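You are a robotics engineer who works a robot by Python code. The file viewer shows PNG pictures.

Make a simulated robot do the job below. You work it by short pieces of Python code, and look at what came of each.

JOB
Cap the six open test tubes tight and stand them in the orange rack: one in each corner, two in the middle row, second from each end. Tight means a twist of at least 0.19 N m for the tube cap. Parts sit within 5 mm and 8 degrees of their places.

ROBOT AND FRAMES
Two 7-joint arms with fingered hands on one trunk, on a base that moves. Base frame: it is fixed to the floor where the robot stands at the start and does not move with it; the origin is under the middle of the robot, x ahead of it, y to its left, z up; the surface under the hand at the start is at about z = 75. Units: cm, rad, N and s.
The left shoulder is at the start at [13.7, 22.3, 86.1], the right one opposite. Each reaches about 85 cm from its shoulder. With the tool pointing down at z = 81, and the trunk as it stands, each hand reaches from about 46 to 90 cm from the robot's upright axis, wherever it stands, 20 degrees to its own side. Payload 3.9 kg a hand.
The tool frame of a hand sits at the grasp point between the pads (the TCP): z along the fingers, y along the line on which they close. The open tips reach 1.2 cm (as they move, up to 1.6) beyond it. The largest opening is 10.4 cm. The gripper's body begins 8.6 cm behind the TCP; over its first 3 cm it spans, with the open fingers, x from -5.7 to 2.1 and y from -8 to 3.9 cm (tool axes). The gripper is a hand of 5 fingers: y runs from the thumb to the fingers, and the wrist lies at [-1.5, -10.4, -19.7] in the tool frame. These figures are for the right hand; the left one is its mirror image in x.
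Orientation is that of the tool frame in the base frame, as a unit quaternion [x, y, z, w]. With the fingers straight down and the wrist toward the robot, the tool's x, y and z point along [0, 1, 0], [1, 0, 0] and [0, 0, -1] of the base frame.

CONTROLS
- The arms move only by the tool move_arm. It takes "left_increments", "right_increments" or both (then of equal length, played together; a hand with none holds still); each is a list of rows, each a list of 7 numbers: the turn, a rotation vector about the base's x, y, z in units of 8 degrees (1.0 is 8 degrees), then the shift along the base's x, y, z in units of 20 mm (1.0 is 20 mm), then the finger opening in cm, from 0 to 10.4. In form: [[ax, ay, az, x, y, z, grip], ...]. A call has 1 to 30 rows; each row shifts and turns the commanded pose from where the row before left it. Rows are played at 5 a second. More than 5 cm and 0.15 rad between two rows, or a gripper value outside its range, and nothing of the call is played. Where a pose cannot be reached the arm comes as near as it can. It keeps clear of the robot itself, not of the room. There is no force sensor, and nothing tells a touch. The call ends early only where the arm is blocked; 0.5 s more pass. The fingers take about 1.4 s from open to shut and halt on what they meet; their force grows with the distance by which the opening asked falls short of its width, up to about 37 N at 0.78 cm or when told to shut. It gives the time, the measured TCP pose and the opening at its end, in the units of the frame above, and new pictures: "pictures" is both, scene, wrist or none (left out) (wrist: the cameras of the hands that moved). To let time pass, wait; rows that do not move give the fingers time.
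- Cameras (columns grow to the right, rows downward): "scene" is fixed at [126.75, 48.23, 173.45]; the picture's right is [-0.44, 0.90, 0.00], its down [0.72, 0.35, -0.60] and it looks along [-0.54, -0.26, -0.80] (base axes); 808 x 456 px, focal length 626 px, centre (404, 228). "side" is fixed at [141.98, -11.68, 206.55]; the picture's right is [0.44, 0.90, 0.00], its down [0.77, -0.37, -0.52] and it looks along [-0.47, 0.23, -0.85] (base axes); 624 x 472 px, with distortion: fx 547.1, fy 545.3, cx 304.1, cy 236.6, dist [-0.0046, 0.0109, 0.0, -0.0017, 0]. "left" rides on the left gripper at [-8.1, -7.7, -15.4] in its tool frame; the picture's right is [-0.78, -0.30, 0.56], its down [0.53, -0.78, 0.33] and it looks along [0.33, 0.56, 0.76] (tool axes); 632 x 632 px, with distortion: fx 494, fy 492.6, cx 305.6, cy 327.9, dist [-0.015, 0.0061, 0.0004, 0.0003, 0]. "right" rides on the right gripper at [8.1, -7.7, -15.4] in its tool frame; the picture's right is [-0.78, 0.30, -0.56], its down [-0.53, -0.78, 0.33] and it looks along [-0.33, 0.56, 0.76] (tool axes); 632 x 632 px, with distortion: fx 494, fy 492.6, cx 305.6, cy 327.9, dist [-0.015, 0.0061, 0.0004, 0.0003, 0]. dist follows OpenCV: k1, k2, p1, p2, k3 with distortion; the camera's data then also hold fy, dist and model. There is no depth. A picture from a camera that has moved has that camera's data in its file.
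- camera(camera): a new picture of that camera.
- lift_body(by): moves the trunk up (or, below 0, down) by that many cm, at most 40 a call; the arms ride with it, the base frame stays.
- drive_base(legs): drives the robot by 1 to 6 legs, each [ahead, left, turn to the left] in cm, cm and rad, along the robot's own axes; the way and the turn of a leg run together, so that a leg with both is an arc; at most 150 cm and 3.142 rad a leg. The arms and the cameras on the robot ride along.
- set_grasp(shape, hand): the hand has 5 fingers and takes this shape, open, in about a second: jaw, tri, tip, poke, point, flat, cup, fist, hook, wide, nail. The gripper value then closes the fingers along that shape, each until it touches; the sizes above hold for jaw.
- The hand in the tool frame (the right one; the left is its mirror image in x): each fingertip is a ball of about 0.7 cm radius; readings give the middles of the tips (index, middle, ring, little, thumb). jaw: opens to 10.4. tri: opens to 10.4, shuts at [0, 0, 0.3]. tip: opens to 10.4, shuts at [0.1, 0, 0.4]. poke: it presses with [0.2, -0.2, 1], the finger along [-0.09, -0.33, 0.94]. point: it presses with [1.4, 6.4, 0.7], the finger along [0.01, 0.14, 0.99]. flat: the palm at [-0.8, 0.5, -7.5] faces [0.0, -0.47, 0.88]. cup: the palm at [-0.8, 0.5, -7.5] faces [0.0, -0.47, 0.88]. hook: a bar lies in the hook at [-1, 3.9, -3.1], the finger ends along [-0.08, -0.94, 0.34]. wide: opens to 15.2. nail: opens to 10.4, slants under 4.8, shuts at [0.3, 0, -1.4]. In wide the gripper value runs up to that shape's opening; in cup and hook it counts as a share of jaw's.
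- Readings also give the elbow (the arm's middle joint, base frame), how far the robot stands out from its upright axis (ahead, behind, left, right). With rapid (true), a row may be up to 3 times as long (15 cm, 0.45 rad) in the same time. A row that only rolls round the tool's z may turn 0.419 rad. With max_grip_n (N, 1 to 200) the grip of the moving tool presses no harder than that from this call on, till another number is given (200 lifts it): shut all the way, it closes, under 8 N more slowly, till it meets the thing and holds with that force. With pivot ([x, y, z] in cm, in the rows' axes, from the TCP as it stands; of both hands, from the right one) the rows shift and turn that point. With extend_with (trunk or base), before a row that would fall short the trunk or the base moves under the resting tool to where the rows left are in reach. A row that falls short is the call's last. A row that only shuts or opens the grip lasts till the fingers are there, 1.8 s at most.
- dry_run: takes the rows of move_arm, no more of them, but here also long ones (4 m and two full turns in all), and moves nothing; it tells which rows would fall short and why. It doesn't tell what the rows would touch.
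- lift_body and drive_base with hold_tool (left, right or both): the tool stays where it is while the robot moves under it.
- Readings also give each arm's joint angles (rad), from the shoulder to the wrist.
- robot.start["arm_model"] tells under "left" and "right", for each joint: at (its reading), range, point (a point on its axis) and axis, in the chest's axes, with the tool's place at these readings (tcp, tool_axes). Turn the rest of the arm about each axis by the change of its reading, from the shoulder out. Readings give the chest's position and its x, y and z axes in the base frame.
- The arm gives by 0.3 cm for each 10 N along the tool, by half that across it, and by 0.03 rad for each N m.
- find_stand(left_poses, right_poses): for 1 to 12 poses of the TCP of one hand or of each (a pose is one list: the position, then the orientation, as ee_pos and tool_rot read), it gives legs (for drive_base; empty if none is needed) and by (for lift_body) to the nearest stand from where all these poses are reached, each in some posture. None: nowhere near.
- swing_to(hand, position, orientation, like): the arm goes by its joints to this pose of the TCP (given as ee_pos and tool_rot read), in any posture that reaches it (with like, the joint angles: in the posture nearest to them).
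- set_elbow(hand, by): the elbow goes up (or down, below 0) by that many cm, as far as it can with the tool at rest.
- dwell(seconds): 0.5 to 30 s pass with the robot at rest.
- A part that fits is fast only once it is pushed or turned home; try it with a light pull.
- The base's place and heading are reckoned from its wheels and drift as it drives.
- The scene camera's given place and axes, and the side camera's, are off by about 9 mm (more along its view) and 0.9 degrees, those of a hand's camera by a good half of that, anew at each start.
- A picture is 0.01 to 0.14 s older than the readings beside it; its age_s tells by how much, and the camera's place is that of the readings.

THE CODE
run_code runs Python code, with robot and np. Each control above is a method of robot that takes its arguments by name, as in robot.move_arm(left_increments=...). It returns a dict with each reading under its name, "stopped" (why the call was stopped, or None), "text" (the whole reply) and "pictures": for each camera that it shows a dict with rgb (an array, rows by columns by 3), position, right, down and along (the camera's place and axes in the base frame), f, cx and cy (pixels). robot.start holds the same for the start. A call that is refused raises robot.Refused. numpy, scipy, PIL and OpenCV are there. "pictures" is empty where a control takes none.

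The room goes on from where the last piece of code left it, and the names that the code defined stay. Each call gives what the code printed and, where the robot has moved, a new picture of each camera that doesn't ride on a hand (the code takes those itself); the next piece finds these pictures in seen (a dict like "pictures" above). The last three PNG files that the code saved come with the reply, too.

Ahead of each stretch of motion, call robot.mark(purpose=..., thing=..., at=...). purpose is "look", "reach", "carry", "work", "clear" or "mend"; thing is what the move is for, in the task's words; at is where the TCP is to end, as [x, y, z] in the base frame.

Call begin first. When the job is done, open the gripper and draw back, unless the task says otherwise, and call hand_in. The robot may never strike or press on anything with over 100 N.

Request:
begin()

```text
The code runs in /workdir/runs/start0.
time: 0.0
left_ee_pos: [44.23, 37.99, 102.93]
left_tool_rot: [0.707, 0.707, -0.002, 0.0]
left_grip_width: 10.38
left_shape: jaw
left_fingertips: [[-0.6, 5.78, 0.3], [1.08, 5.84, 0.4], [2.79, 6.0, -0.01], [4.26, 5.7, -1.89], [-0.06, -5.91, 0.17]]
left_joint angles: [2.96, 1.178, -1.36, 1.679, 1.737, -2.014, 0.55]
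left_elbow: [22.2, 51.69, 98.0]
right_ee_pos: [58.94, -10.81, 99.91]
right_tool_rot: [0.707, 0.707, -0.001, 0.0]
right_grip_width: 10.35
right_shape: jaw
right_fingertips: [[0.65, 5.75, 0.31], [-1.08, 5.89, 0.4], [-2.75, 5.89, -0.06], [-4.28, 5.72, -1.87], [-0.05, -5.89, 0.2]]
right_joint angles: [2.464, 0.415, -1.023, 1.487, -1.838, 1.995, -2.187]
right_elbow: [41.39, -33.81, 99.73]
trunk travel left (down, up): [-2.5, 36.6]
robot x, y, heading: [-0.14, 0.29, 0.003]
stands out: [66.5, 46.2, 58.7, 41.8]
chest position: [10.52, 0.14, 87.86]
chest axes: [[0.8896, -0.0006, -0.4568], [0.0, 1.0, -0.0013], [0.4568, 0.0011, 0.8896]]
at 0 s; pictures: scene, side
```

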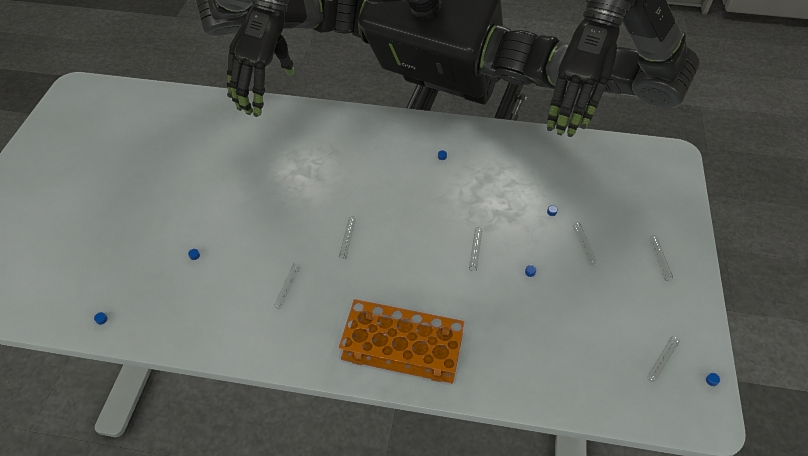

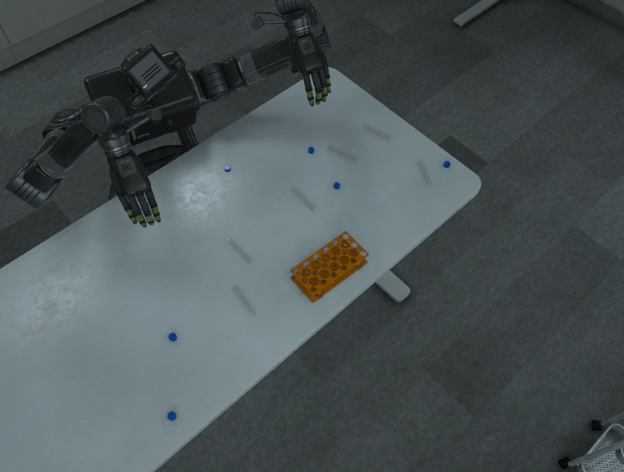

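```python
import numpy as np, cv2, json
from PIL import Image
print(robot.start.keys())
for k,v in robot.start.items():
    if k not in('pictures','text'): print(k, v)
P=robot.start['pictures']
for k,v in P.items():
    print(k,{a:b for a,b in v.items() if a!='rgb'})
L=robot.camera(camera='left'); R=robot.camera(camera='right')
print(L['text'])
for r in (L,R):
    for k,v in r['pictures'].items():
        print(k,{a:b for a,b in v.items() if a!='rgb'})
        Image.fromarray(v['rgb']).save(f'{k}0.png')
im=Image.fromarray(P['scene']['rgb']).crop((320,280,490,400)).resize((170*7,120*7),Image.BICUBIC); im.save('rack.png')
```

```text
dict_keys(['stopped', 'text', 'time', 'left_ee_pos', 'left_tool_rot', 'left_grip_width', 'left_shape', 'left_fingertips', 'left_joint angles', 'left_elbow', 'right_ee_pos', 'right_tool_rot', 'right_grip_width', 'right_shape', 'right_fingertips', 'right_joint angles', 'right_elbow', 'trunk travel left (down, up)', 'robot x, y, heading', 'stands out', 'chest position', 'chest axes', 'pictures', 'arm_model'])
stopped None
time 0.0
left_ee_pos [44.23, 37.99, 102.93]
left_tool_rot [0.707, 0.707, -0.002, 0.0]
left_grip_width 10.38
left_shape jaw
left_fingertips [[-0.6, 5.78, 0.3], [1.08, 5.84, 0.4], [2.79, 6.0, -0.01], [4.26, 5.7, -1.89], [-0.06, -5.91, 0.17]]
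left_joint angles [2.96, 1.178, -1.36, 1.679, 1.737, -2.014, 0.55]
left_elbow [22.2, 51.69, 98.0]
right_ee_pos [58.94, -10.81, 99.91]
right_tool_rot [0.707, 0.707, -0.001, 0.0]
right_grip_width 10.35
right_shape jaw
right_fingertips [[0.65, 5.75, 0.31], [-1.08, 5.89, 0.4], [-2.75, 5.89, -0.06], [-4.28, 5.72, -1.87], [-0.05, -5.89, 0.2]]
right_joint angles [2.464, 0.415, -1.023, 1.487, -1.838, 1.995, -2.187]
right_elbow [41.39, -33.81, 99.73]
trunk travel left (down, up) [-2.5, 36.6]
robot x, y, heading [-0.14, 0.29, 0.003]
stands out [66.5, 46.2, 58.7, 41.8]
chest position [10.52, 0.14, 87.86]
chest axes [[0.8896, -0.0006, -0.4568], [0.0, 1.0, -0.0013], [0.4568, 0.0011, 0.8896]]
arm_model {'left': {'at': [2.96078, 1.17845, -1.36048, 1.67866, 1.73678, -2.01481, 0.54908], 'range': [[-1.15192, 2.96706], [-0.40143, 2.56563], [-2.56563, 2.56563], [0.03491, 2.51327], [-2.86234, 2.86234], [-2.00713, 2.00713], [-3.00197, 3.00197]], 'point': [[3.67, 15.24, -0.02], [3.67, 22.19, -0.02], [4.32, 31.27, 3.69], [5.77, 51.7, 14.2], [5.38, 48.89, 23.66], [4.29, 39.18, 41.76], [9.25, 39.19, 39.37]], 'axis': [[0.0006, -1.0, -0.0011], [-0.9843, -0.0008, 0.1764], [-0.0669, -0.9236, -0.3774], [0.9967, -0.0793, 0.0173], [0.0528, 0.4722, -0.8799], [-0.2254, -0.8528, -0.4712], [-0.9012, -0.0013, 0.4334]], 'slides': [False, False, False, False, False, False, False], 'tcp': [22.62, 37.71, 29.02], 'tool_axes': [[-0.001, 1.0, 0.001], [0.8885, 0.0004, 0.4589], [0.4589, 0.0013, -0.8885]]}, 'right': {'at': [2.46406, 0.41609, -1.02276, 1.48667, -1.83731, 1.99526, -2.18602], 'range': [[-1.15192, 2.96706], [-0.40143, 2.56563], [-2.56563, 2.56563], [0.03491, 2.51327], [-2.86234, 2.86234], [-2.00713, 2.00713], [-3.00197, 3.00197]], 'point': [[3.69, -15.46, -0.06], [3.69, -22.42, -0.07], [9.3, -26.39, 6.95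], [22.02, -34.11, 24.52], [21.8, -27.86, 32.17], [18.84, -12.57, 45.61], [23.8, -12.57, 43.22]], 'axis': [[0.0006, -1.0, -0.0011], [0.7814, 0.0012, -0.6241], [0.5711, -0.4046, 0.7143], [-0.7981, -0.4775, 0.3676], [-0.1436, 0.7432, 0.6535], [-0.3543, 0.5779, -0.7352], [0.9012, 0.0012, -0.4334]], 'slides': [False, False, False, False, False, False, False], 'tcp': [37.17, -11.04, 32.88], 'tool_axes': [[-0.0007, 1.0, 0.0013], [0.8885, 0.0, 0.4589], [0.4589, 0.0015, -0.8885]]}}
scene {'position': array([126.75,  48.23, 173.45]), 'right': array([-0.4374,  0.8993,  0.    ]), 'down': array([ 0.7222,  0.3513, -0.5959]), 'along': array([-0.5359, -0.2606, -0.8031]), 'f': 626.4, 'cx': 404.0, 'cy': 228.0, 'age_s': 0.109}
right {'position': array([ 51.18,  -2.57, 115.27]), 'right': array([ 0.2966, -0.7755,  0.5573]), 'down': array([-0.7762, -0.5357, -0.3324]), 'along': array([ 0.5563, -0.3339, -0.7609]), 'f': 494.0, 'cx': 305.6, 'cy': 327.9, 'fy': 492.6, 'dist': array([-0.015 ,  0.0061,  0.0004,  0.0003,  0.    ]), 'model': 'radial', 'age_s': 0.038}
left {'position': array([ 36.46,  29.93, 118.47]), 'right': array([-0.2955, -0.7775, -0.5551]), 'down': array([-0.7779,  0.5332, -0.3328]), 'along': array([ 0.5547,  0.3335, -0.7623]), 'f': 494.0, 'cx': 305.6, 'cy': 327.9, 'fy': 492.6, 'dist': array([-0.015 ,  0.0061,  0.0004,  0.0003,  0.    ]), 'model': 'radial', 'age_s': 0.046}
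side {'position': array([141.98, -11.68, 206.55]), 'right': array([0.4391, 0.8984, 0.    ]), 'down': array([ 0.7658, -0.3743, -0.523 ]), 'along': array([-0.4699,  0.2296, -0.8523]), 'f': 547.1, 'cx': 304.1, 'cy': 236.6, 'fy': 545.3, 'dist': array([-0.0046,  0.0109,  0.    , -0.0017,  0.    ]), 'model': 'radial', 'age_s': 0.062}
taken
left {'position': array([ 36.46,  29.93, 118.47]), 'right': array([-0.2955, -0.7775, -0.5551]), 'down': array([-0.7779,  0.5332, -0.3328]), 'along': array([ 0.5547,  0.3335, -0.7623]), 'f': 494.0, 'cx': 305.6, 'cy': 327.9, 'fy': 492.6, 'dist': array([-0.015 ,  0.0061,  0.0004,  0.0003,  0.    ]), 'model': 'radial', 'age_s': 0.046}
right {'position': array([ 51.18,  -2.57, 115.27]), 'right': array([ 0.2966, -0.7755,  0.5573]), 'down': array([-0.7762, -0.5357, -0.3324]), 'along': array([ 0.5563, -0.3339, -0.7609]), 'f': 494.0, 'cx': 305.6, 'cy': 327.9, 'fy': 492.6, 'dist': array([-0.015 ,  0.0061,  0.0004,  0.0003,  0.    ]), 'model': 'radial', 'age_s': 0.038}
at 0 s; pictures: left0.png, right0.png, rack.png
```

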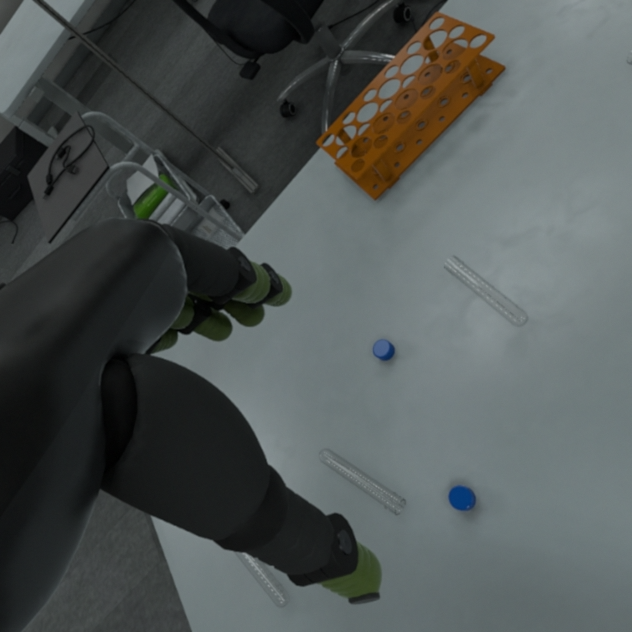

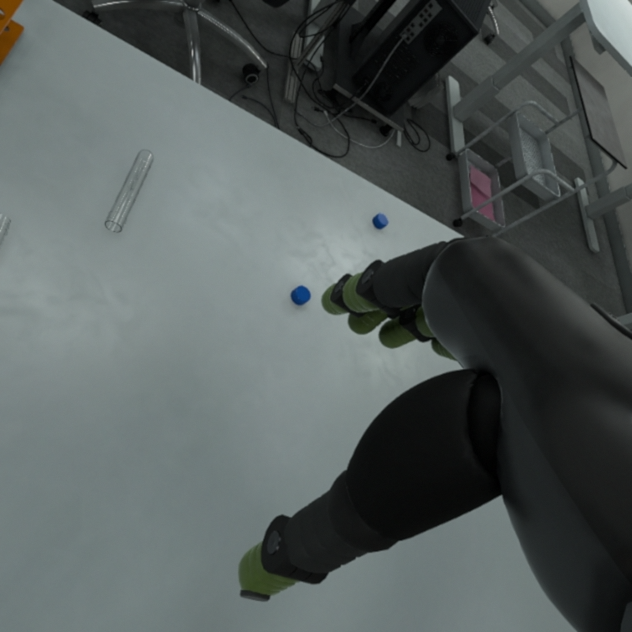

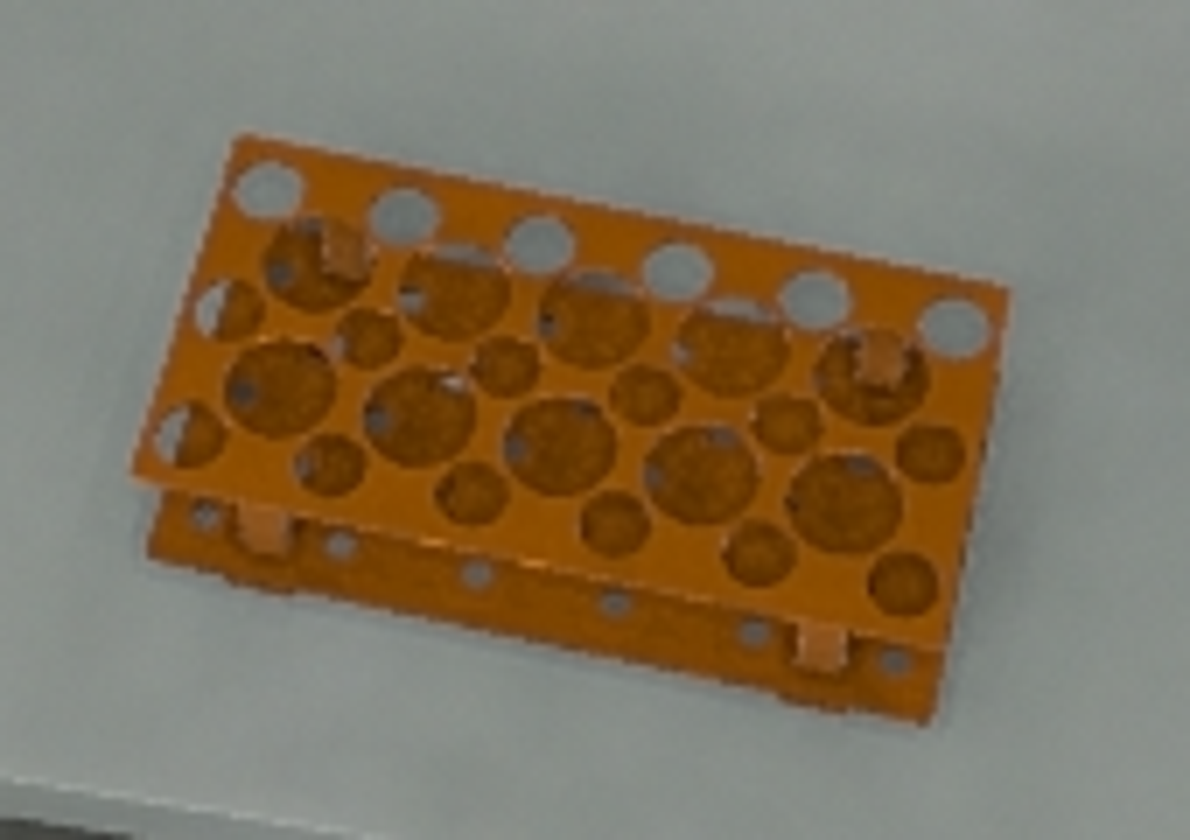

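```python
S0={k:dict(v) for k,v in P.items()}
S0['left']=L['pictures']['left']; S0['right']=R['pictures']['right']
def crop(pic,c,h,z=8,w=None):
    im=Image.fromarray(pic['rgb'] if isinstance(pic,dict) else pic)
    w=w or h
    x,y=int(round(c[0])),int(round(c[1]))
    return np.array(im.crop((x-w,y-h,x+w,y+h)).resize((2*w*z,2*h*z),Image.BICUBIC))
def save(a,n): Image.fromarray(a).save(n)
def stretch(a,lo=1,hi=99.9):
    a=a.astype(float); l,h=np.percentile(a,[lo,hi]); return np.clip((a-l)/(h-l)*255,0,255).astype(np.uint8)
tl=[(287,286),(347,238),(475,248),(584,243),(661,258),(663,359)]
save(np.vstack([np.hstack([stretch(crop(S0['scene'],c,30,7),0.05) for c in tl[i:i+3]]) for i in (0,3)]),'a.png')
t=[stretch(crop(S0['left'],(486,290),55,5),.05),stretch(crop(S0['left'],(362,481),55,5),.05),stretch(crop(S0['right'],(129,191),55,5),.05)]
c=[crop(S0['left'],(384,350),25,11),crop(S0['left'],(462,498),25,11),crop(S0['right'],(300,295),25,11)]
save(np.vstack([np.hstack(t),np.hstack(c)]),'b.png')
save(crop(S0['left'],(412,105),100,5),'c.png')
```

```text
at 0 s; pictures: a.png, b.png, c.png
```

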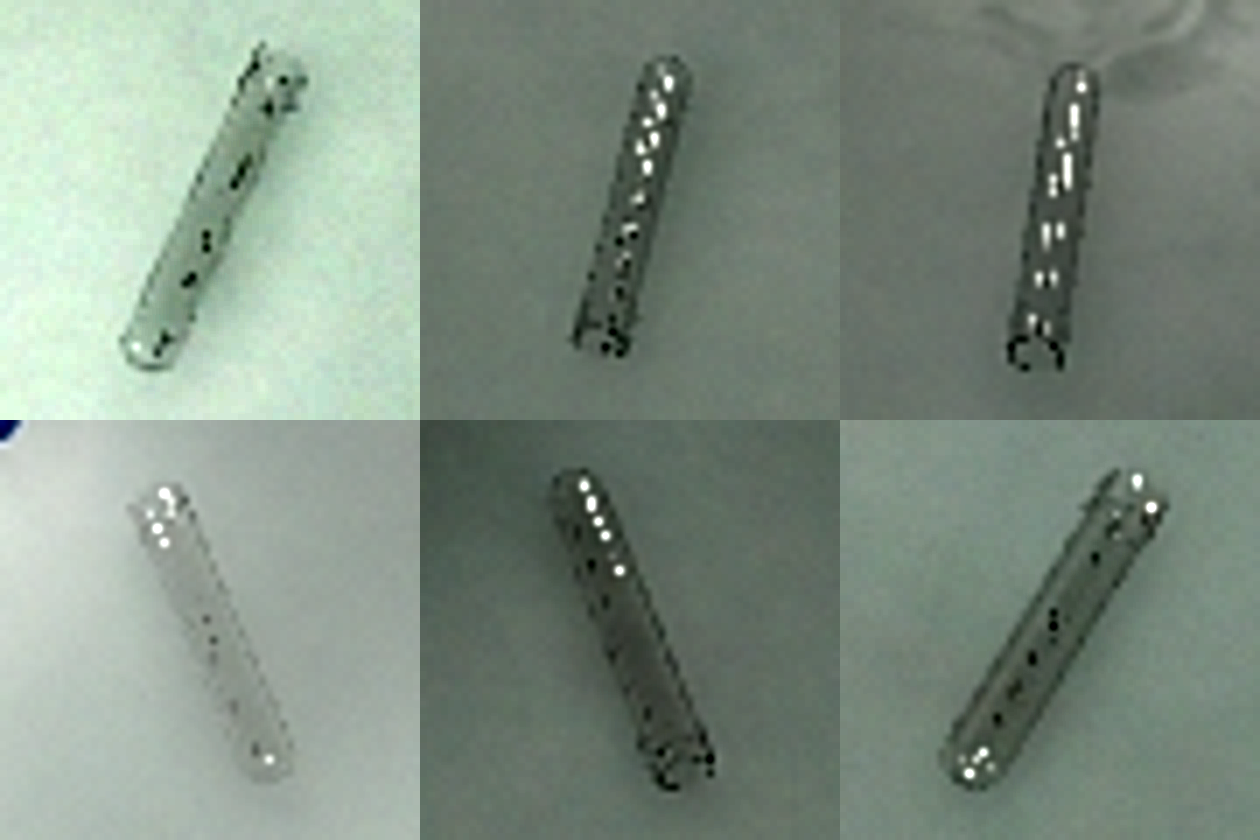

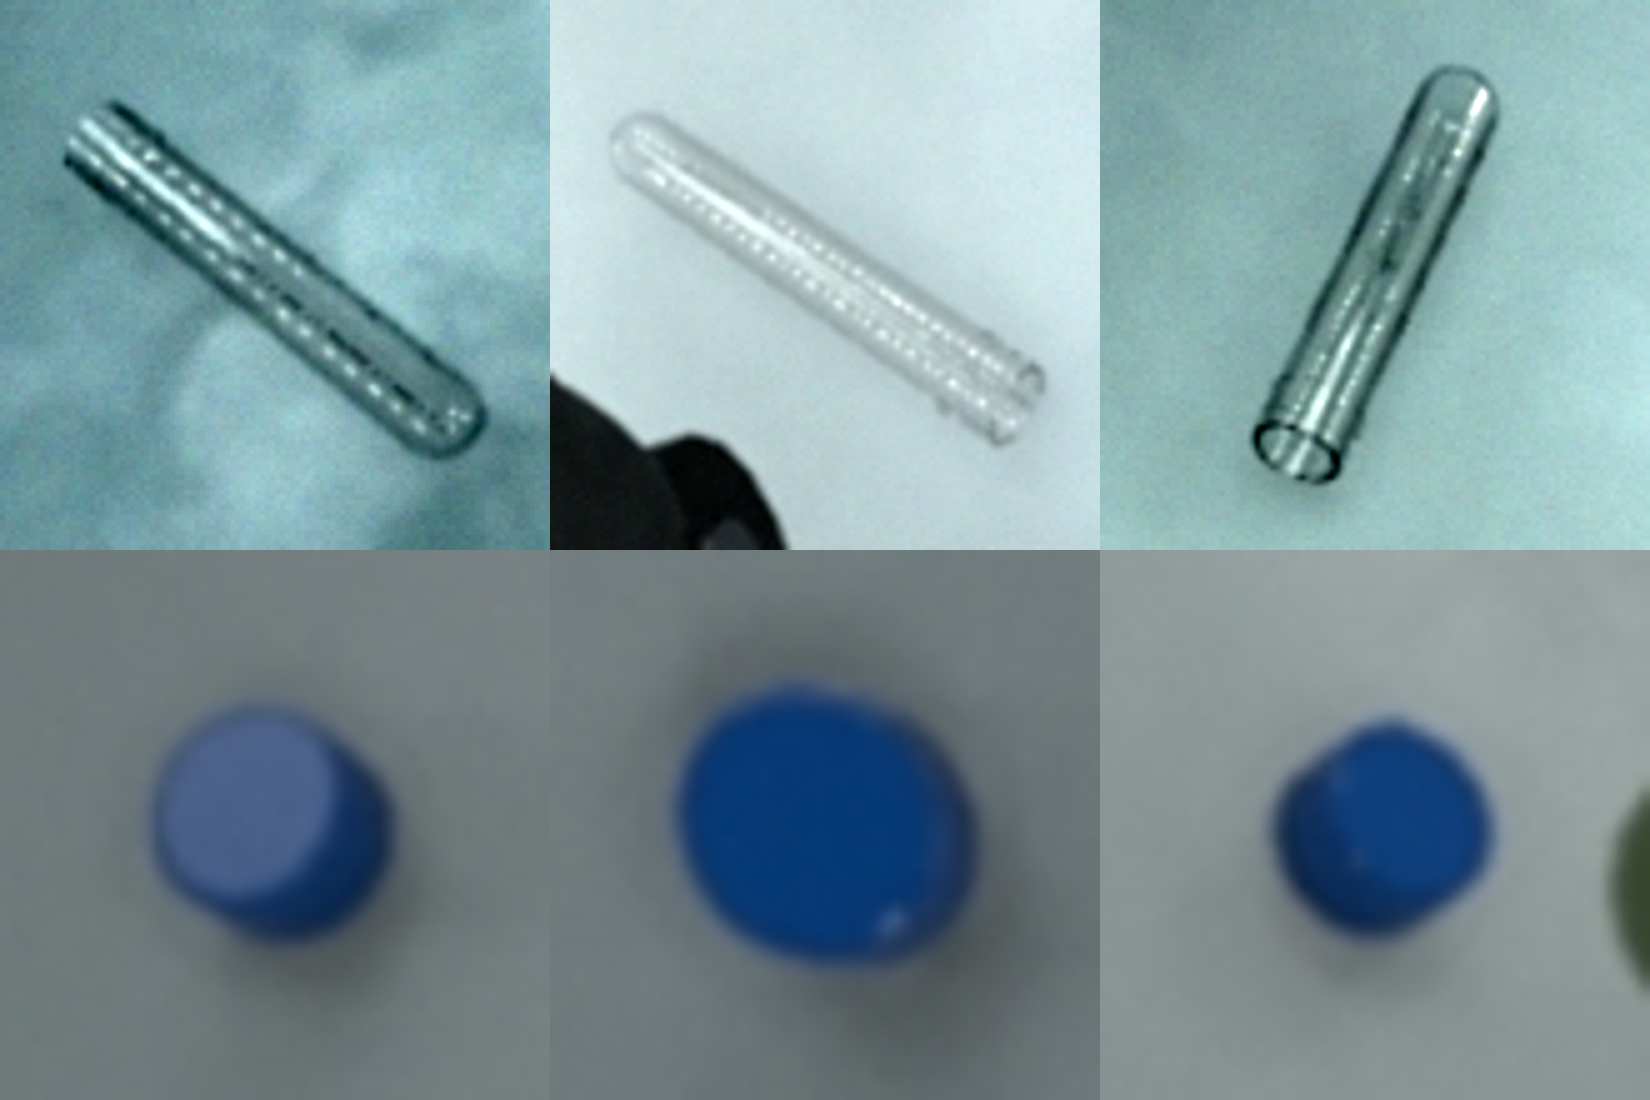

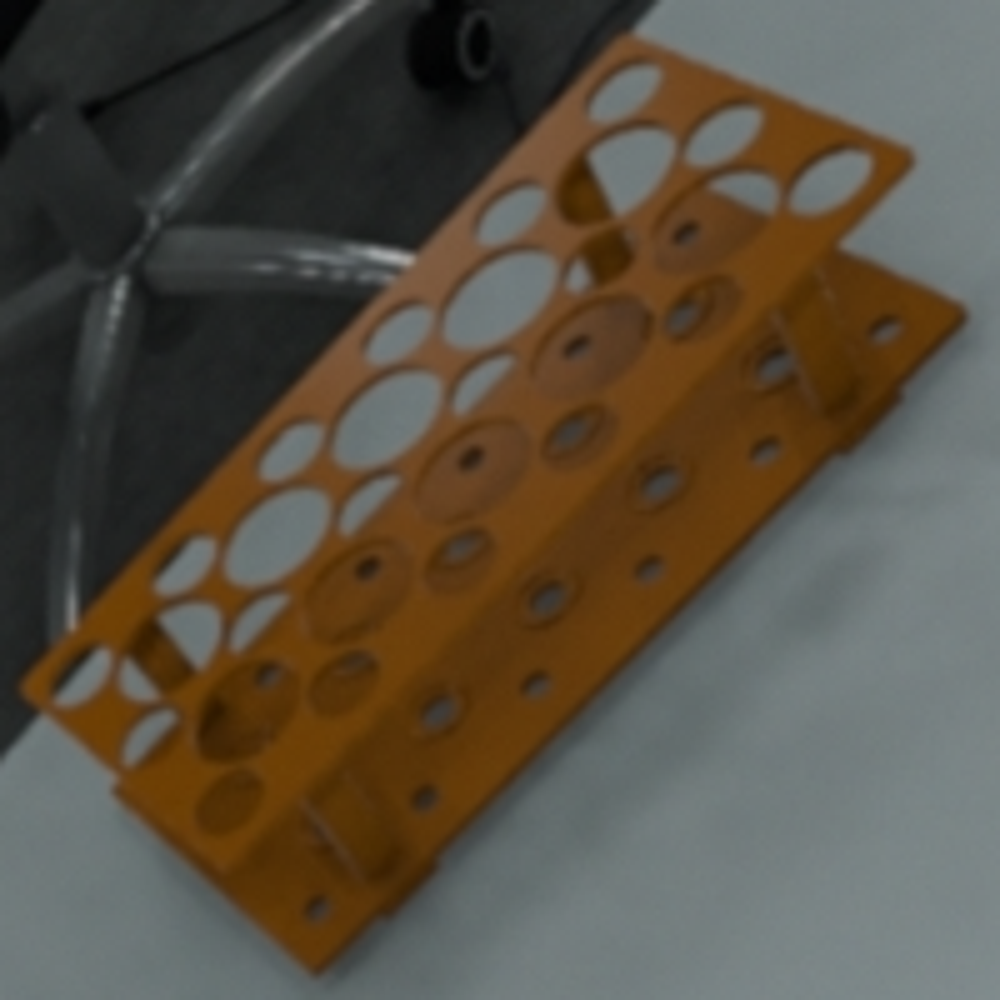

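```python
from scipy.spatial.transform import Rotation as Rot
from scipy.optimize import least_squares
from scipy import ndimage as ndi
def camRt(c): return np.array([c['right'],c['down'],c['along']],float), np.array(c['position'],float)
def Kof(c): return np.array([[c['f'],0,c['cx']],[0,c.get('fy',c['f']),c['cy']],[0,0,1.]])
def ortho(M):
    u,s,vt=np.linalg.svd(M); return u@vt
def corr(c,d):
    # d: rotvec(3) in cam frame, shift(3) in cam frame
    Rm,t=camRt(c); Rm=ortho(Rm)
    R2=Rot.from_rotvec(d[:3]).as_matrix()@Rm
    o=dict(c); o['right'],o['down'],o['along']=R2; o['position']=t+Rm.T@np.array(d[3:6]); return o
def proj(c,X):
    Rm,t=camRt(c); X=np.atleast_2d(X); p=(X-t)@Rm.T
    x=p[:,0]/p[:,2]; y=p[:,1]/p[:,2]
    if 'dist' in c:
        k1,k2,p1,p2,k3=c['dist']; r2=x*x+y*y; f=1+k1*r2+k2*r2*r2+k3*r2**3
        x,y=x*f+2*p1*x*y+p2*(r2+2*x*x), y*f+p1*(r2+2*y*y)+2*p2*x*y
    return np.stack([c['f']*x+c['cx'],c.get('fy',c['f'])*y+c['cy']],1)
def ray(c,uv):
    Rm,t=camRt(c)
    p=cv2.undistortPoints(np.array([[uv]],float),Kof(c),np.array(c.get('dist',np.zeros(5)),float))[0,0]
    d=Rm.T@np.array([p[0],p[1],1]); return t,d/np.linalg.norm(d)
def onz(c,uv,z):
    t,d=ray(c,uv); return t+d*(z-t[2])/d[2]
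def blue(pic,mn=15):
    a=pic['rgb'].astype(float)
    s=(a[...,2]-a[...,0])
    m=(s>28)&(a[...,2]>a[...,1]+12)
    lab,n=ndi.label(m); out=[]
    for i in range(1,n+1):
        mm=ndi.binary_fill_holes(lab==i)
        if mm.sum()>=mn:
            ys,xs=np.nonzero(mm); out.append((xs.mean()+.5,ys.mean()+.5,mm.sum()))
    return out
for k,c in S0.items():
    for b in blue(c):
        print(k,np.round(b,1),np.round(onz(c,b[:2],75.7),1))
save(crop(S0['side'],(330,267),50,10),'a.png')
tl=[(244,300),(239,250),(303,199),(342,153),(376,132),(424,174)]
save(np.vstack([np.hstack([stretch(crop(S0['side'],c,25,8),0.05) for c in tl[i:i+3]]) for i in (0,3)]),'b.png')
```

```text
scene [442.4 155.2  79. ] [40.6 15.4 75.7]
scene [552.3 211.1  82. ] [44.9 41.1 75.7]
scene [193.9 254.1 113. ] [ 84.4 -16.4  75.7]
scene [530.6 270.9 110. ] [60.2 41.9 75.7]
scene [100.5 318.3 134. ] [102.6 -22.8  75.7]
scene [713.2 379.4 161. ] [67.2 75.9 75.7]
right [380.7 221.  200. ] [101.6 -24.6  75.7]
right [301.  295.4 332. ] [ 83.3 -18.1  75.7]
left [383.5 349.9 392. ] [59.9 41.5 75.7]
left [461.7 498.3 609. ] [44.2 41.  75.7]
side [311.2 150.2  65. ] [42.4 39.4 75.7]
side [447.3 164.3  66. ] [65.7 74.4 75.7]
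side [227.5 168.7  58. ] [37.8 13.4 75.7]
side [336.8 185.7  67. ] [58.1 40.1 75.7]
side [172.7 336.8  94. ] [ 82.  -19.2  75.7]
side [171.6 415.9 103. ] [100.6 -25.8  75.7]
at 0 s; pictures: a.png, b.png
```

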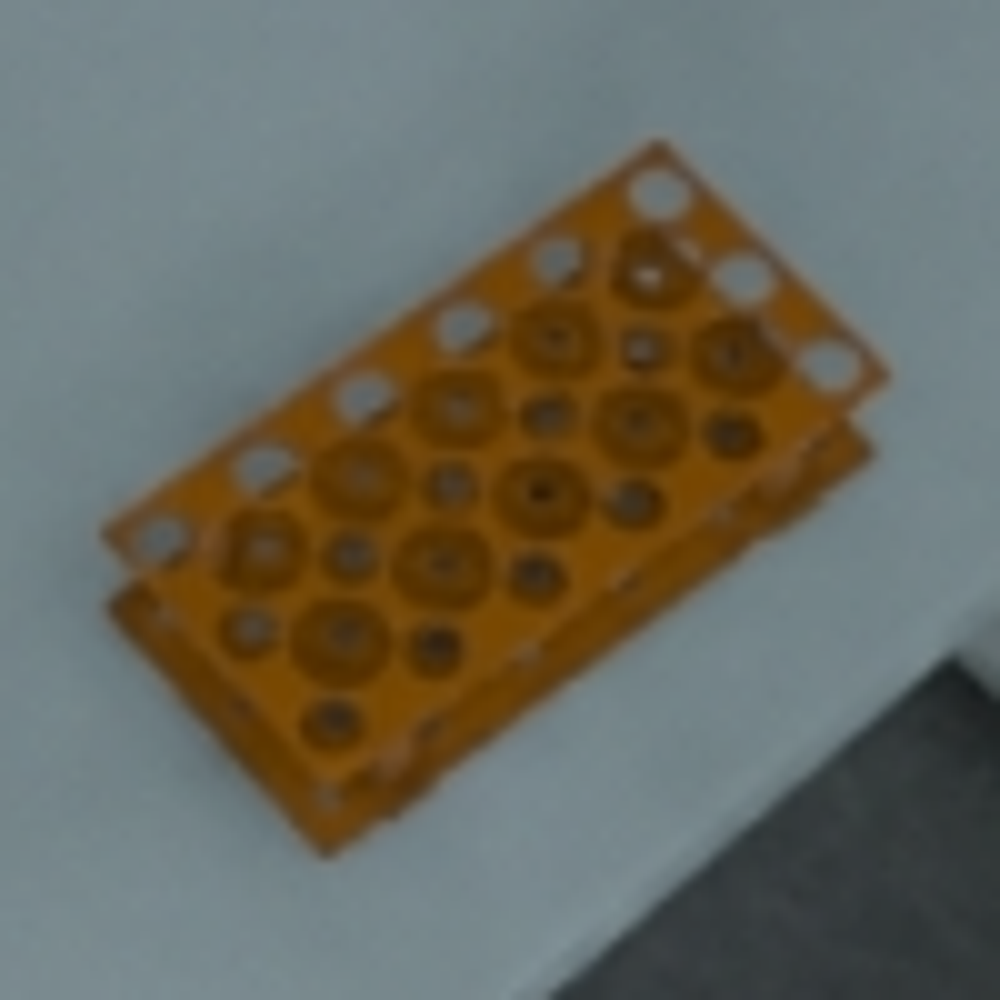

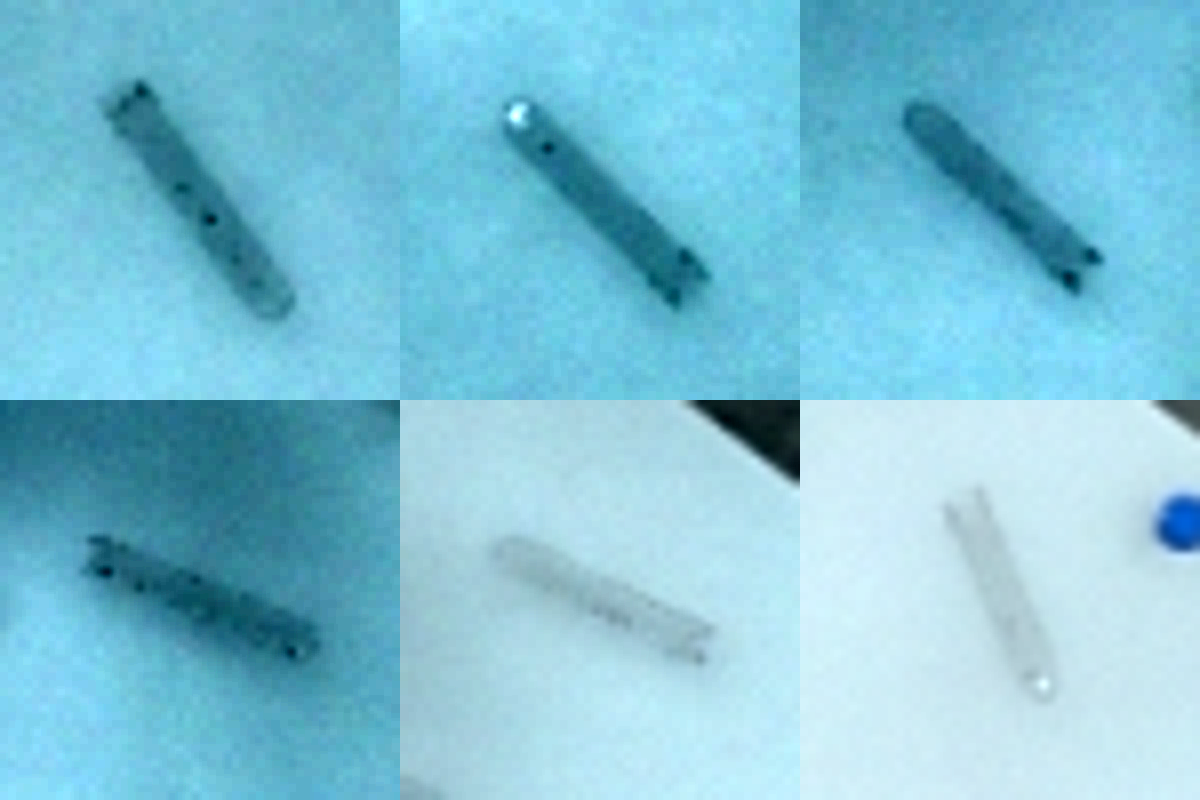

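```python
def cc(o,z,p): return np.array(o)+np.array(p,float)/z
holes={'scene':((320,280),7,[[(269,190),(405,217),(540,244),(677,271),(815,300),(953,329)],[(229,311),(366,339),(505,367),(645,395),(787,424),(930,454)],[(190,434),(330,464),(472,493),(615,523),(759,552),(903,583)]]),
'side':((280,217),10,[[(162,541),(265,469),(365,398),(465,328),(561,261),(659,193)],[(249,629),(351,556),(452,485),(549,415),(646,346),(744,278)],[(333,721),(437,648),(537,576),(635,504),(733,434),(829,364)]]),
'left':((312,5),5,[[(832,180),(703,307),(580,436),(460,560),(344,683),(229,802)],[(724,134),None,None,None,None,None],[(625,92),(511,213),(398,334),(291,452),(185,565),(82,677)]])}
obs=[]
for k,(o,z,h) in holes.items():
    for j in range(3):
        for i in range(6):
            if h[j][i]: obs.append((k,('H',i,j),cc(o,z,h[j][i]),0.4))
for i,p in enumerate([(886,328),(766,450),(650,569),(536,684),(426,797),(317,908)]): obs.append(('left',('B',i,0),cc((312,5),5,p),0.4))
for i,p in enumerate([(205,516),(340,545),(477,574),(616,603),(754,633),(895,662)]): obs.append(('scene',('B',i,2),cc((320,280),7,p),0.4))
capobs={'scene':[(442.4,155.2),(552.3,211.1),(193.9,254.1),(530.6,270.9),(100.5,318.3),(713.2,379.4)],
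'side':[(227.5,168.7),(311.2,150.2),(172.7,336.8),(336.8,185.7),(171.6,415.9),(447.3,164.3)],
'right':[None,None,(301,295.4),None,(380.7,221),None],'left':[None,(461.7,498.3),None,(383.5,349.9),None,None]}
for k,l in capobs.items():
    for i,p in enumerate(l):
        if p: obs.append((k,('C',i),np.array(p),0.4))
sc=[((287,286),(282,62),(143,370)),((347,238),(180,348),(250,55)),((475,248),(195,355),(238,62)),((584,243),(155,77),(278,360)),((661,258),(265,355),(148,48)),((663,359),(302,65),(120,367))]
sd=[((244,300),(123,93),(285,316)),((239,250),(293,291),(108,102)),((303,199),(288,275),(108,105)),((342,153),(90,155),(318,250)),((376,132),(308,245),(93,145)),((424,174),(163,95),(248,302))]
for i in range(6):
    c,m,t=sc[i]; obs+= [('scene',('M',i),cc(np.array(c)-30,7,m),.7),('scene',('T',i),cc(np.array(c)-30,7,t),.9)]
    c,m,t=sd[i]; obs+= [('side',('M',i),cc(np.array(c)-25,8,m),.7),('side',('T',i),cc(np.array(c)-25,8,t),.9)]
obs+=[('left',('M',2),cc((431,235),5,(88,128)),.7),('left',('T',2),cc((431,235),5,(475,445)),1),('left',('M',3),cc((307,426),5,(475,412)),.7),('left',('T',3),cc((307,426),5,(65,128)),1),
('right',('M',0),cc((74,136),5,(197,452)),.7),('right',('T',0),cc((74,136),5,(368,68)),1.5)]
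cams=['scene','side','left','right']
def unpack(x):
    d={k:x[6*i:6*i+6] for i,k in enumerate(cams)}; x=x[24:]
    return d,x[0],x[1:8],x[8:20].reshape(6,2),x[20:38].reshape(6,3),x[38]
def pt(key,zt,rk,cp,tb,Lt):
    if key[0] in 'HB':
        u=np.array([-np.sin(rk[2]),np.cos(rk[2])]); v=np.array([np.cos(rk[2]),np.sin(rk[2])])
        xy=rk[:2]+u*rk[3]*(key[1]-2.5)+v*rk[4]*(key[2]-1)
        return np.r_[xy,zt+(rk[5] if key[0]=='H' else rk[6])]
    if key[0]=='C': return np.r_[cp[key[1]],zt+0.65]
    t=tb[key[1]]; dd=np.array([np.cos(t[2]),np.sin(t[2])])
    return np.r_[t[:2]+dd*Lt/2*(1 if key[0]=='M' else -1),zt+0.8]
def res(x):
    d,zt,rk,cp,tb,Lt=unpack(x); C={k:corr(S0[k],d[k]) for k in cams}; r=[]
    for k,key,uv,s in obs: r+=list((proj(C[k],pt(key,zt,rk,cp,tb,Lt))[0]-uv)/s)
    for k in cams:
        f=1 if k in('scene','side') else .55
        r+=list(d[k][:3]/(0.009*f))+list(d[k][3:]/(np.array([.5,.5,.9])*f))
    r.append((zt-75)/1.0)
    return np.array(r)
cp0=[onz(S0['scene'],p,75.7)[:2] for p in capobs['scene']]
tb0=[]
for c,m,t in sc:
    M=onz(S0['scene'],cc(np.array(c)-30,7,m),75.8);T=onz(S0['scene'],cc(np.array(c)-30,7,t),75.8)
    tb0.append([*((M+T)/2)[:2],np.arctan2(*(M-T)[1::-1])])
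x0=np.r_[np.zeros(24),75,[82,27,0.3,3.5,3.5,6,.5],np.ravel(cp0),np.ravel(tb0),10]
s=least_squares(res,x0,loss='soft_l1')
d,zt,rk,cp,tb,Lt=unpack(s.x)
cov=np.linalg.inv(s.jac.T@s.jac); sd_=np.sqrt(np.diag(cov))
np.set_printoptions(precision=3,suppress=True,linewidth=160)
print(s.cost,len(s.fun)); print(d); print('zt',zt,sd_[24]); print('rack',rk,sd_[25:32]); print(cp); print(tb, np.degrees(tb[:,2])); print(Lt)
for (k,key,uv,ss),r in zip(obs,s.fun[:2*len(obs)].reshape(-1,2)):
    if np.abs(r).max()>1.8: print(k,key,r*ss)
```

```text
22.15713362964844 239
{'scene': array([-0.009, -0.001, -0.011, -0.449, -0.147, -0.483]), 'side': array([ 0.001, -0.007, -0.001,  0.628,  0.241,  0.336]), 'left': array([-0.001,  0.002,  0.003,  0.26 ,  0.079,  0.044]), 'right': array([-0.   , -0.   , -0.001, -0.027, -0.087, -0.794])}
zt 75.45593914806639 0.4381049673176964
rack [83.5   26.256  0.218  3.41   3.385  4.721  0.503] [0.33  0.275 0.004 0.02  0.023 0.097 0.094]
[[ 39.424  14.708]
 [ 44.105  40.643]
 [ 83.164 -17.834]
 [ 59.559  41.252]
 [101.54  -24.387]
 [ 67.175  75.285]]
[[81.884  2.148 -2.958]
 [67.16   6.774  0.296]
 [59.182 30.233  0.252]
 [49.439 48.608 -2.527]
 [46.186 62.318  0.517]
 [67.171 67.107  2.903]] [-169.473   16.969   14.435 -144.787   29.605  166.35 ]
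9.947999263829155
at 0 s; pictures: none, as the robot has not moved
```

```python
D0={k:v.copy() for k,v in d.items()}; ZT=zt; RK=rk.copy(); CP=cp.copy(); TB=tb.copy()
C0={k:corr(S0[k],D0[k]) for k in cams}
for p in [(100,73),(400,106),(680,139),(703,170),(743,430),(720,452),(400,408),(10,345),(5,148),(55,82)]:
    print(p,onz(C0['scene'],p,ZT))
print('feet')
for p in [(108,432),(135,372),(572,440),(510,100),(420,100)]: print(p,onz(C0['scene'],p,3))
print(onz(C0['side'],(402,295),3),onz(C0['side'],(385,277),3))
# cap size by silhouette fit
def cyl_sil(c,base,axis,r,h,n=48):
    axis=np.array(axis,float); a=np.cross(axis,[0.3,0.5,0.81]); a/=np.linalg.norm(a); b=np.cross(axis,a)
    th=np.linspace(0,2*np.pi,n,endpoint=False); ring=r*(np.outer(np.cos(th),a)+np.outer(np.sin(th),b))
    return proj(c,np.vstack([base+ring,base+ring+axis*h]))
def blue_contour(pic,uv,h=30,z=4):
    a=crop(pic,uv,h,z).astype(float)
    s=(a[...,2]-a[...,0])/(a.sum(2)+30)
    bg=np.median(np.r_[s[:4].ravel(),s[-4:].ravel()]); 
    m=s>bg+0.09
    lab,n=ndi.label(m); m=ndi.binary_fill_holes(lab==lab[h*z,h*z])
    cs,_=cv2.findContours(m.astype(np.uint8),cv2.RETR_EXTERNAL,cv2.CHAIN_APPROX_NONE)
    return (cs[0][:,0,:]+.5)/z+np.array([round(uv[0])-h,round(uv[1])-h])
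dirs=np.stack([np.cos(np.linspace(0,2*np.pi,36,endpoint=False)),np.sin(np.linspace(0,2*np.pi,36,endpoint=False))],1)
for k,i in [('left',1),('left',3),('right',2),('right',4)]:
    ct=blue_contour(S0[k],capobs[k][i]); sup=(ct@dirs.T).max(0)
    f=lambda x:(cyl_sil(C0[k],np.array([x[0],x[1],ZT]),[0,0,1],x[2],x[3])@dirs.T).max(0)-sup
    s=least_squares(f,[*CP[i],1,1.2]); print(k,i,s.x,np.std(s.fun))
save(np.vstack([np.hstack([crop(S0[k],p,12,10) for p in capobs[k]]) for k in('scene','side')]),'a.png')
save(cv2.resize(np.clip((S0['scene']['rgb'][:170,150:750]/255.)**0.55*255,0,255).astype(np.uint8),None,fx=2.5,fy=2.5,interpolation=cv2.INTER_CUBIC),'b.png')
save(cv2.resize(np.clip((S0['side']['rgb'][:260,:360]/255.)**0.55*255,0,255).astype(np.uint8),None,fx=3.5,fy=3.5,interpolation=cv2.INTER_CUBIC),'c.png')
```

```text
(100, 73) [ 48.867 -71.841  75.456]
(400, 106) [28.605 -0.556 75.456]
(680, 139) [12.161 59.863 75.456]
(703, 170) [19.441 65.985 75.456]
(743, 430) [73.489 81.062 75.456]
(720, 452) [78.578 78.319 75.456]
(400, 408) [93.397 30.531 75.456]
(10, 345) [112.133 -35.479  75.456]
(5, 148) [ 77.457 -73.171  75.456]
(55, 82) [ 56.056 -79.369  75.456]
feet
(108, 432) [109.058 -51.987   3.   ]
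(135, 372) [ 91.901 -56.956   3.   ]
(572, 440) [56.702 63.923  3.   ]
(510, 100) [-65.883   2.507   3.   ]
(420, 100) [-50.507 -30.425   3.   ]
[74.114 68.453  3.   ] [63.888 66.438  3.   ]
left 1 [44.133 40.675  0.988  0.946] 0.1364335059553885
left 3 [59.572 41.278  0.963  1.033] 0.09502953788093653
right 2 [ 83.207 -17.866   0.95    1.073] 0.0710918275118926
right 4 [101.623 -24.419   0.919   1.004] 0.12784339979613987
at 0 s; pictures: a.png, b.png, c.png
```

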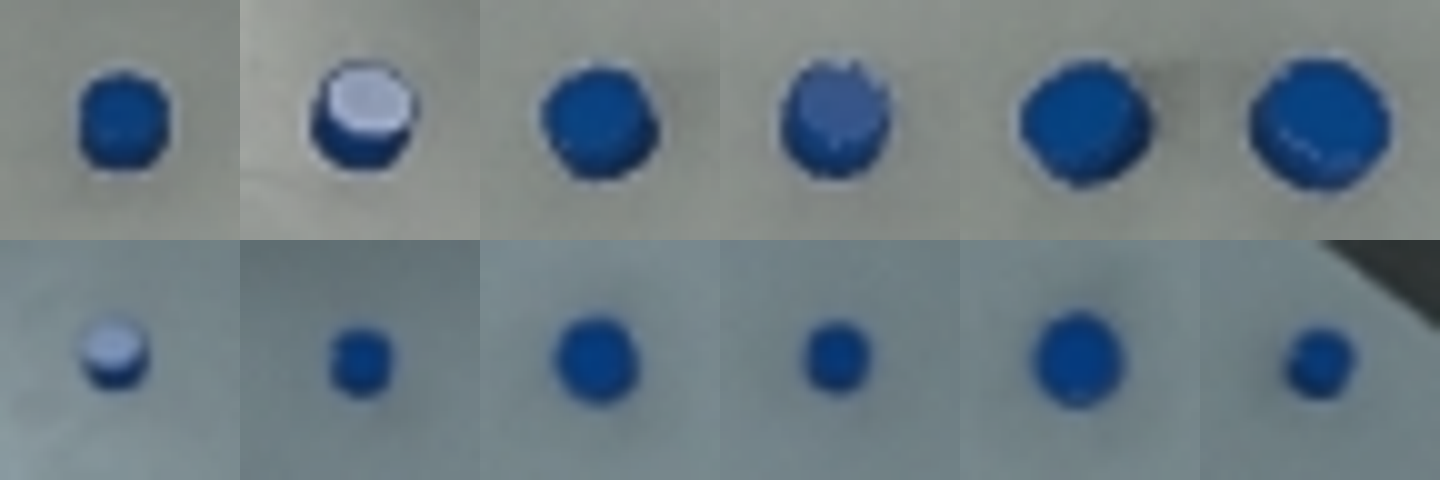

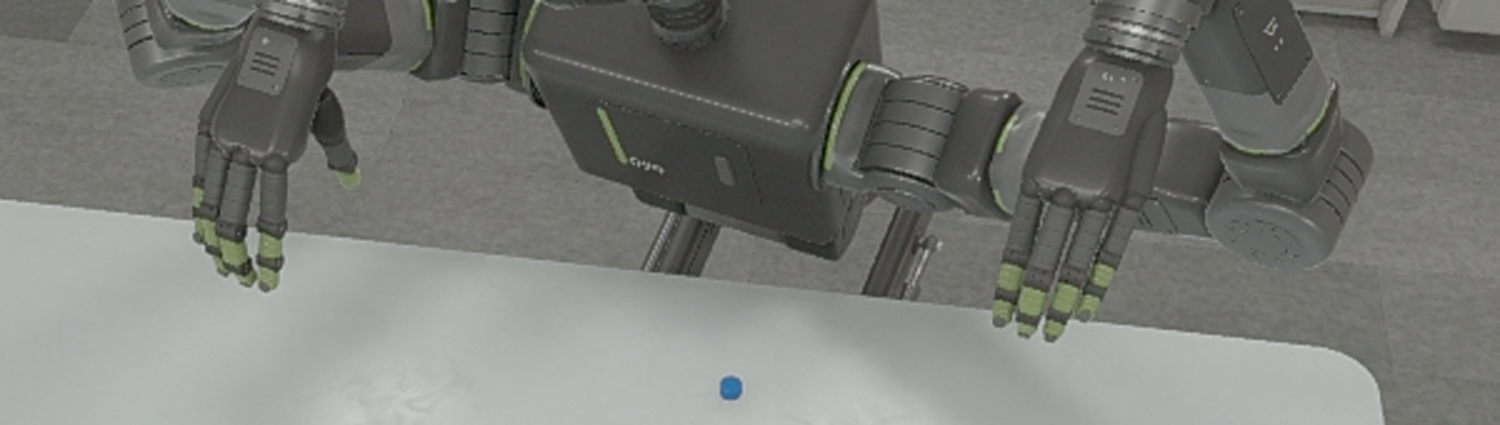

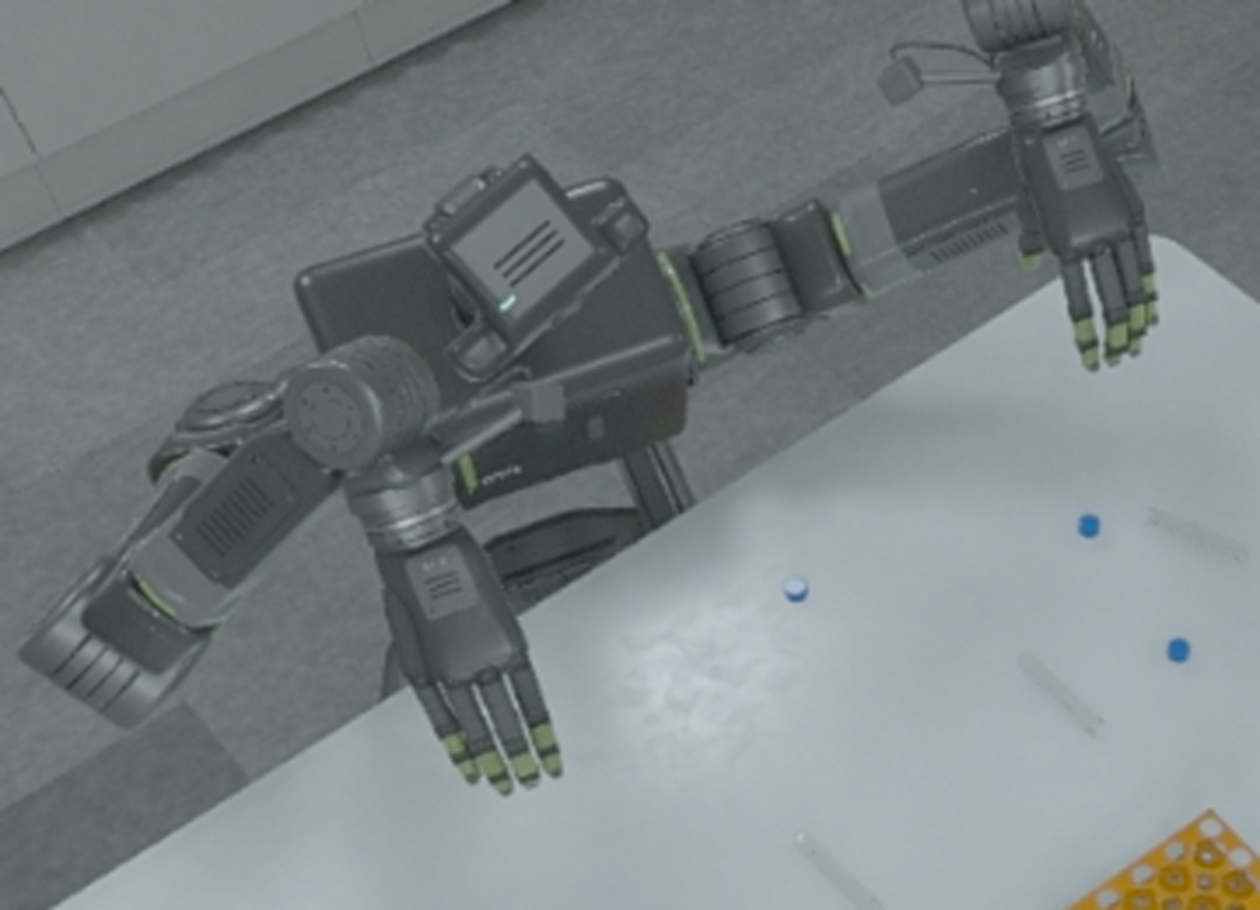

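```python
AM=robot.start['arm_model']
def rotm(a,t):
    a=np.asarray(a,float); a=a/np.linalg.norm(a); K=np.array([[0,-a[2],a[1]],[a[2],0,-a[0]],[-a[1],a[0],0]])
    return np.eye(3)+np.sin(t)*K+(1-np.cos(t))*K@K
MD={h:dict(at=np.array(AM[h]['at']),rg=np.array(AM[h]['range']),p=np.array(AM[h]['point']),a=np.array(AM[h]['axis'])/np.linalg.norm(AM[h]['axis'],axis=1)[:,None],tcp=np.array(AM[h]['tcp']),R=ortho(np.array(AM[h]['tool_axes']).T)) for h in('left','right')}
def fk(h,q,chest,jac=False):
    m=MD[h]; Rr=chest[1].copy(); t=chest[0].copy(); ps=[];ax=[]
    for i in range(7):
        ps.append(Rr@m['p'][i]+t); ax.append(Rr@m['a'][i])
        Ri=rotm(m['a'][i],q[i]-m['at'][i]); t=t+Rr@(m['p'][i]-Ri@m['p'][i]); Rr=Rr@Ri
    p=Rr@m['tcp']+t; Rt=Rr@m['R']; ps=np.array(ps); ax=np.array(ax)
    if jac: return p,Rt,ps,np.vstack([np.cross(ax,p-ps).T,ax.T])
    return p,Rt,ps
def chest_of(r): return np.array(r['chest position']),ortho(np.array(r['chest axes']).T)
st=robot.start
for h in MD: 
    p,Rt,ps=fk(h,st[h+'_joint angles'],chest_of(st)); print(p,st[h+'_ee_pos'],ps[[1,3,5]], Rt.T@(ps[5]-p))
def Rdown(hd,tilt=0):
    y=np.array([np.cos(hd),np.sin(hd),0]); z=np.array([0,0,-1.]); return np.stack([np.cross(y,z),y,z],1)
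def quat(Rm): return Rot.from_matrix(Rm).as_quat()
def pose(p,Rm): return [float(v) for v in p]+[float(v) for v in quat(Rm)]
def hole(i,j,rk=None):
    rk=RK if rk is None else rk
    return pt(('H',i,j),ZT,rk,None,None,None)
for nm,kw in [('rack L',dict(left_poses=[pose(hole(i,j)+[0,0,6],Rdown(0.2)) for i,j in[(0,2),(5,2)]])),
 ('rack R',dict(right_poses=[pose(hole(i,j)+[0,0,6],Rdown(0.4)) for i,j in[(0,2),(5,2)]])),
 ('C4 R',dict(right_poses=[pose([*CP[4],76.5],Rdown(0))])),
 ('far R',dict(right_poses=[pose([110,0,76.5],Rdown(0.2))])),
 ('far R2',dict(right_poses=[pose([120,0,86.5],Rdown(0.2))])),
 ('high R',dict(right_poses=[pose([60,-10,120],Rdown(0.2))])),
 ('T1 L',dict(left_poses=[pose([*TB[1,:2],76.5],Rdown(TB[1,2]+np.pi/2))])),
 ('T1 R',dict(right_poses=[pose([*TB[1,:2],76.5],Rdown(TB[1,2]-np.pi/2))])),
 ('T0 R',dict(right_poses=[pose([*TB[0,:2],76.5],Rdown(TB[0,2]-np.pi/2))])),
 ]:
    try:
        r=robot.find_stand(**kw); print(nm,r['text'])
    except Exception as e: print(nm,e)
def tri(cs,uvs):
    A=np.zeros((3,3));b=np.zeros(3)
    for c,uv in zip(cs,uvs):
        t,d=ray(c,uv); M=np.eye(3)-np.outer(d,d); A+=M;b+=M@t
    X=np.linalg.solve(A,b); return X,[np.round(proj(c,X)[0]-uv,1) for c,uv in zip(cs,uvs)]
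print(tri([C0['scene'],C0['side']],[cc((150,0),2.5,(725,172)),cc((0,0),3.5,(597,428))]))
print(tri([C0['scene'],C0['side']],[cc((150,0),2.5,(615,135)),cc((0,0),3.5,(470,475))]))
```

```text
[ 43.921  37.831 103.292] [44.23, 37.99, 102.93] [[ 13.776  22.328  86.137]
 [ 22.156  51.846  97.795]
 [ 33.429  39.338 122.993]] [  1.5   -10.439 -19.729]
[ 58.603 -10.837 100.135] [58.94, -10.81, 99.91] [[ 13.77  -22.282  86.141]
 [ 41.321 -33.922  99.661]
 [ 48.102 -12.332 119.829]] [ -1.501 -10.444 -19.724]
rack L legs: [[22.5, -7.5, 0.0]]
by: 10.0
rack R legs: [[15.0, 15.0, 0.0], [0.0, 0.0, 0.524]]
by: 10.0
C4 R legs: [[22.5, -7.5, 0.0], [0.0, 0.0, 0.524]]
by: 10.0
far R legs: [[105.0, 30.0, 0.0]]
by: 0.0
far R2 legs: [[105.0, 37.5, 0.0]]
by: 0.0
high R legs: [[7.5, 0.0, 0.0]]
by: 20.0
T1 L legs: [[7.5, -15.0, 0.0]]
by: 0.0
T1 R legs: [[0.0, 0.0, 0.524]]
by: 0.0
T0 R legs: [[22.5, 0.0, 0.0], [0.0, 0.0, 0.262]]
by: 10.0
(array([18.549,  4.922, 80.68 ]), [array([-0.,  0.]), array([-0., -0.])])
(array([18.412, -6.624, 80.605]), [array([-0.7,  1.4]), array([-0.2, -1.2])])
at 0 s; pictures: scene, side
```

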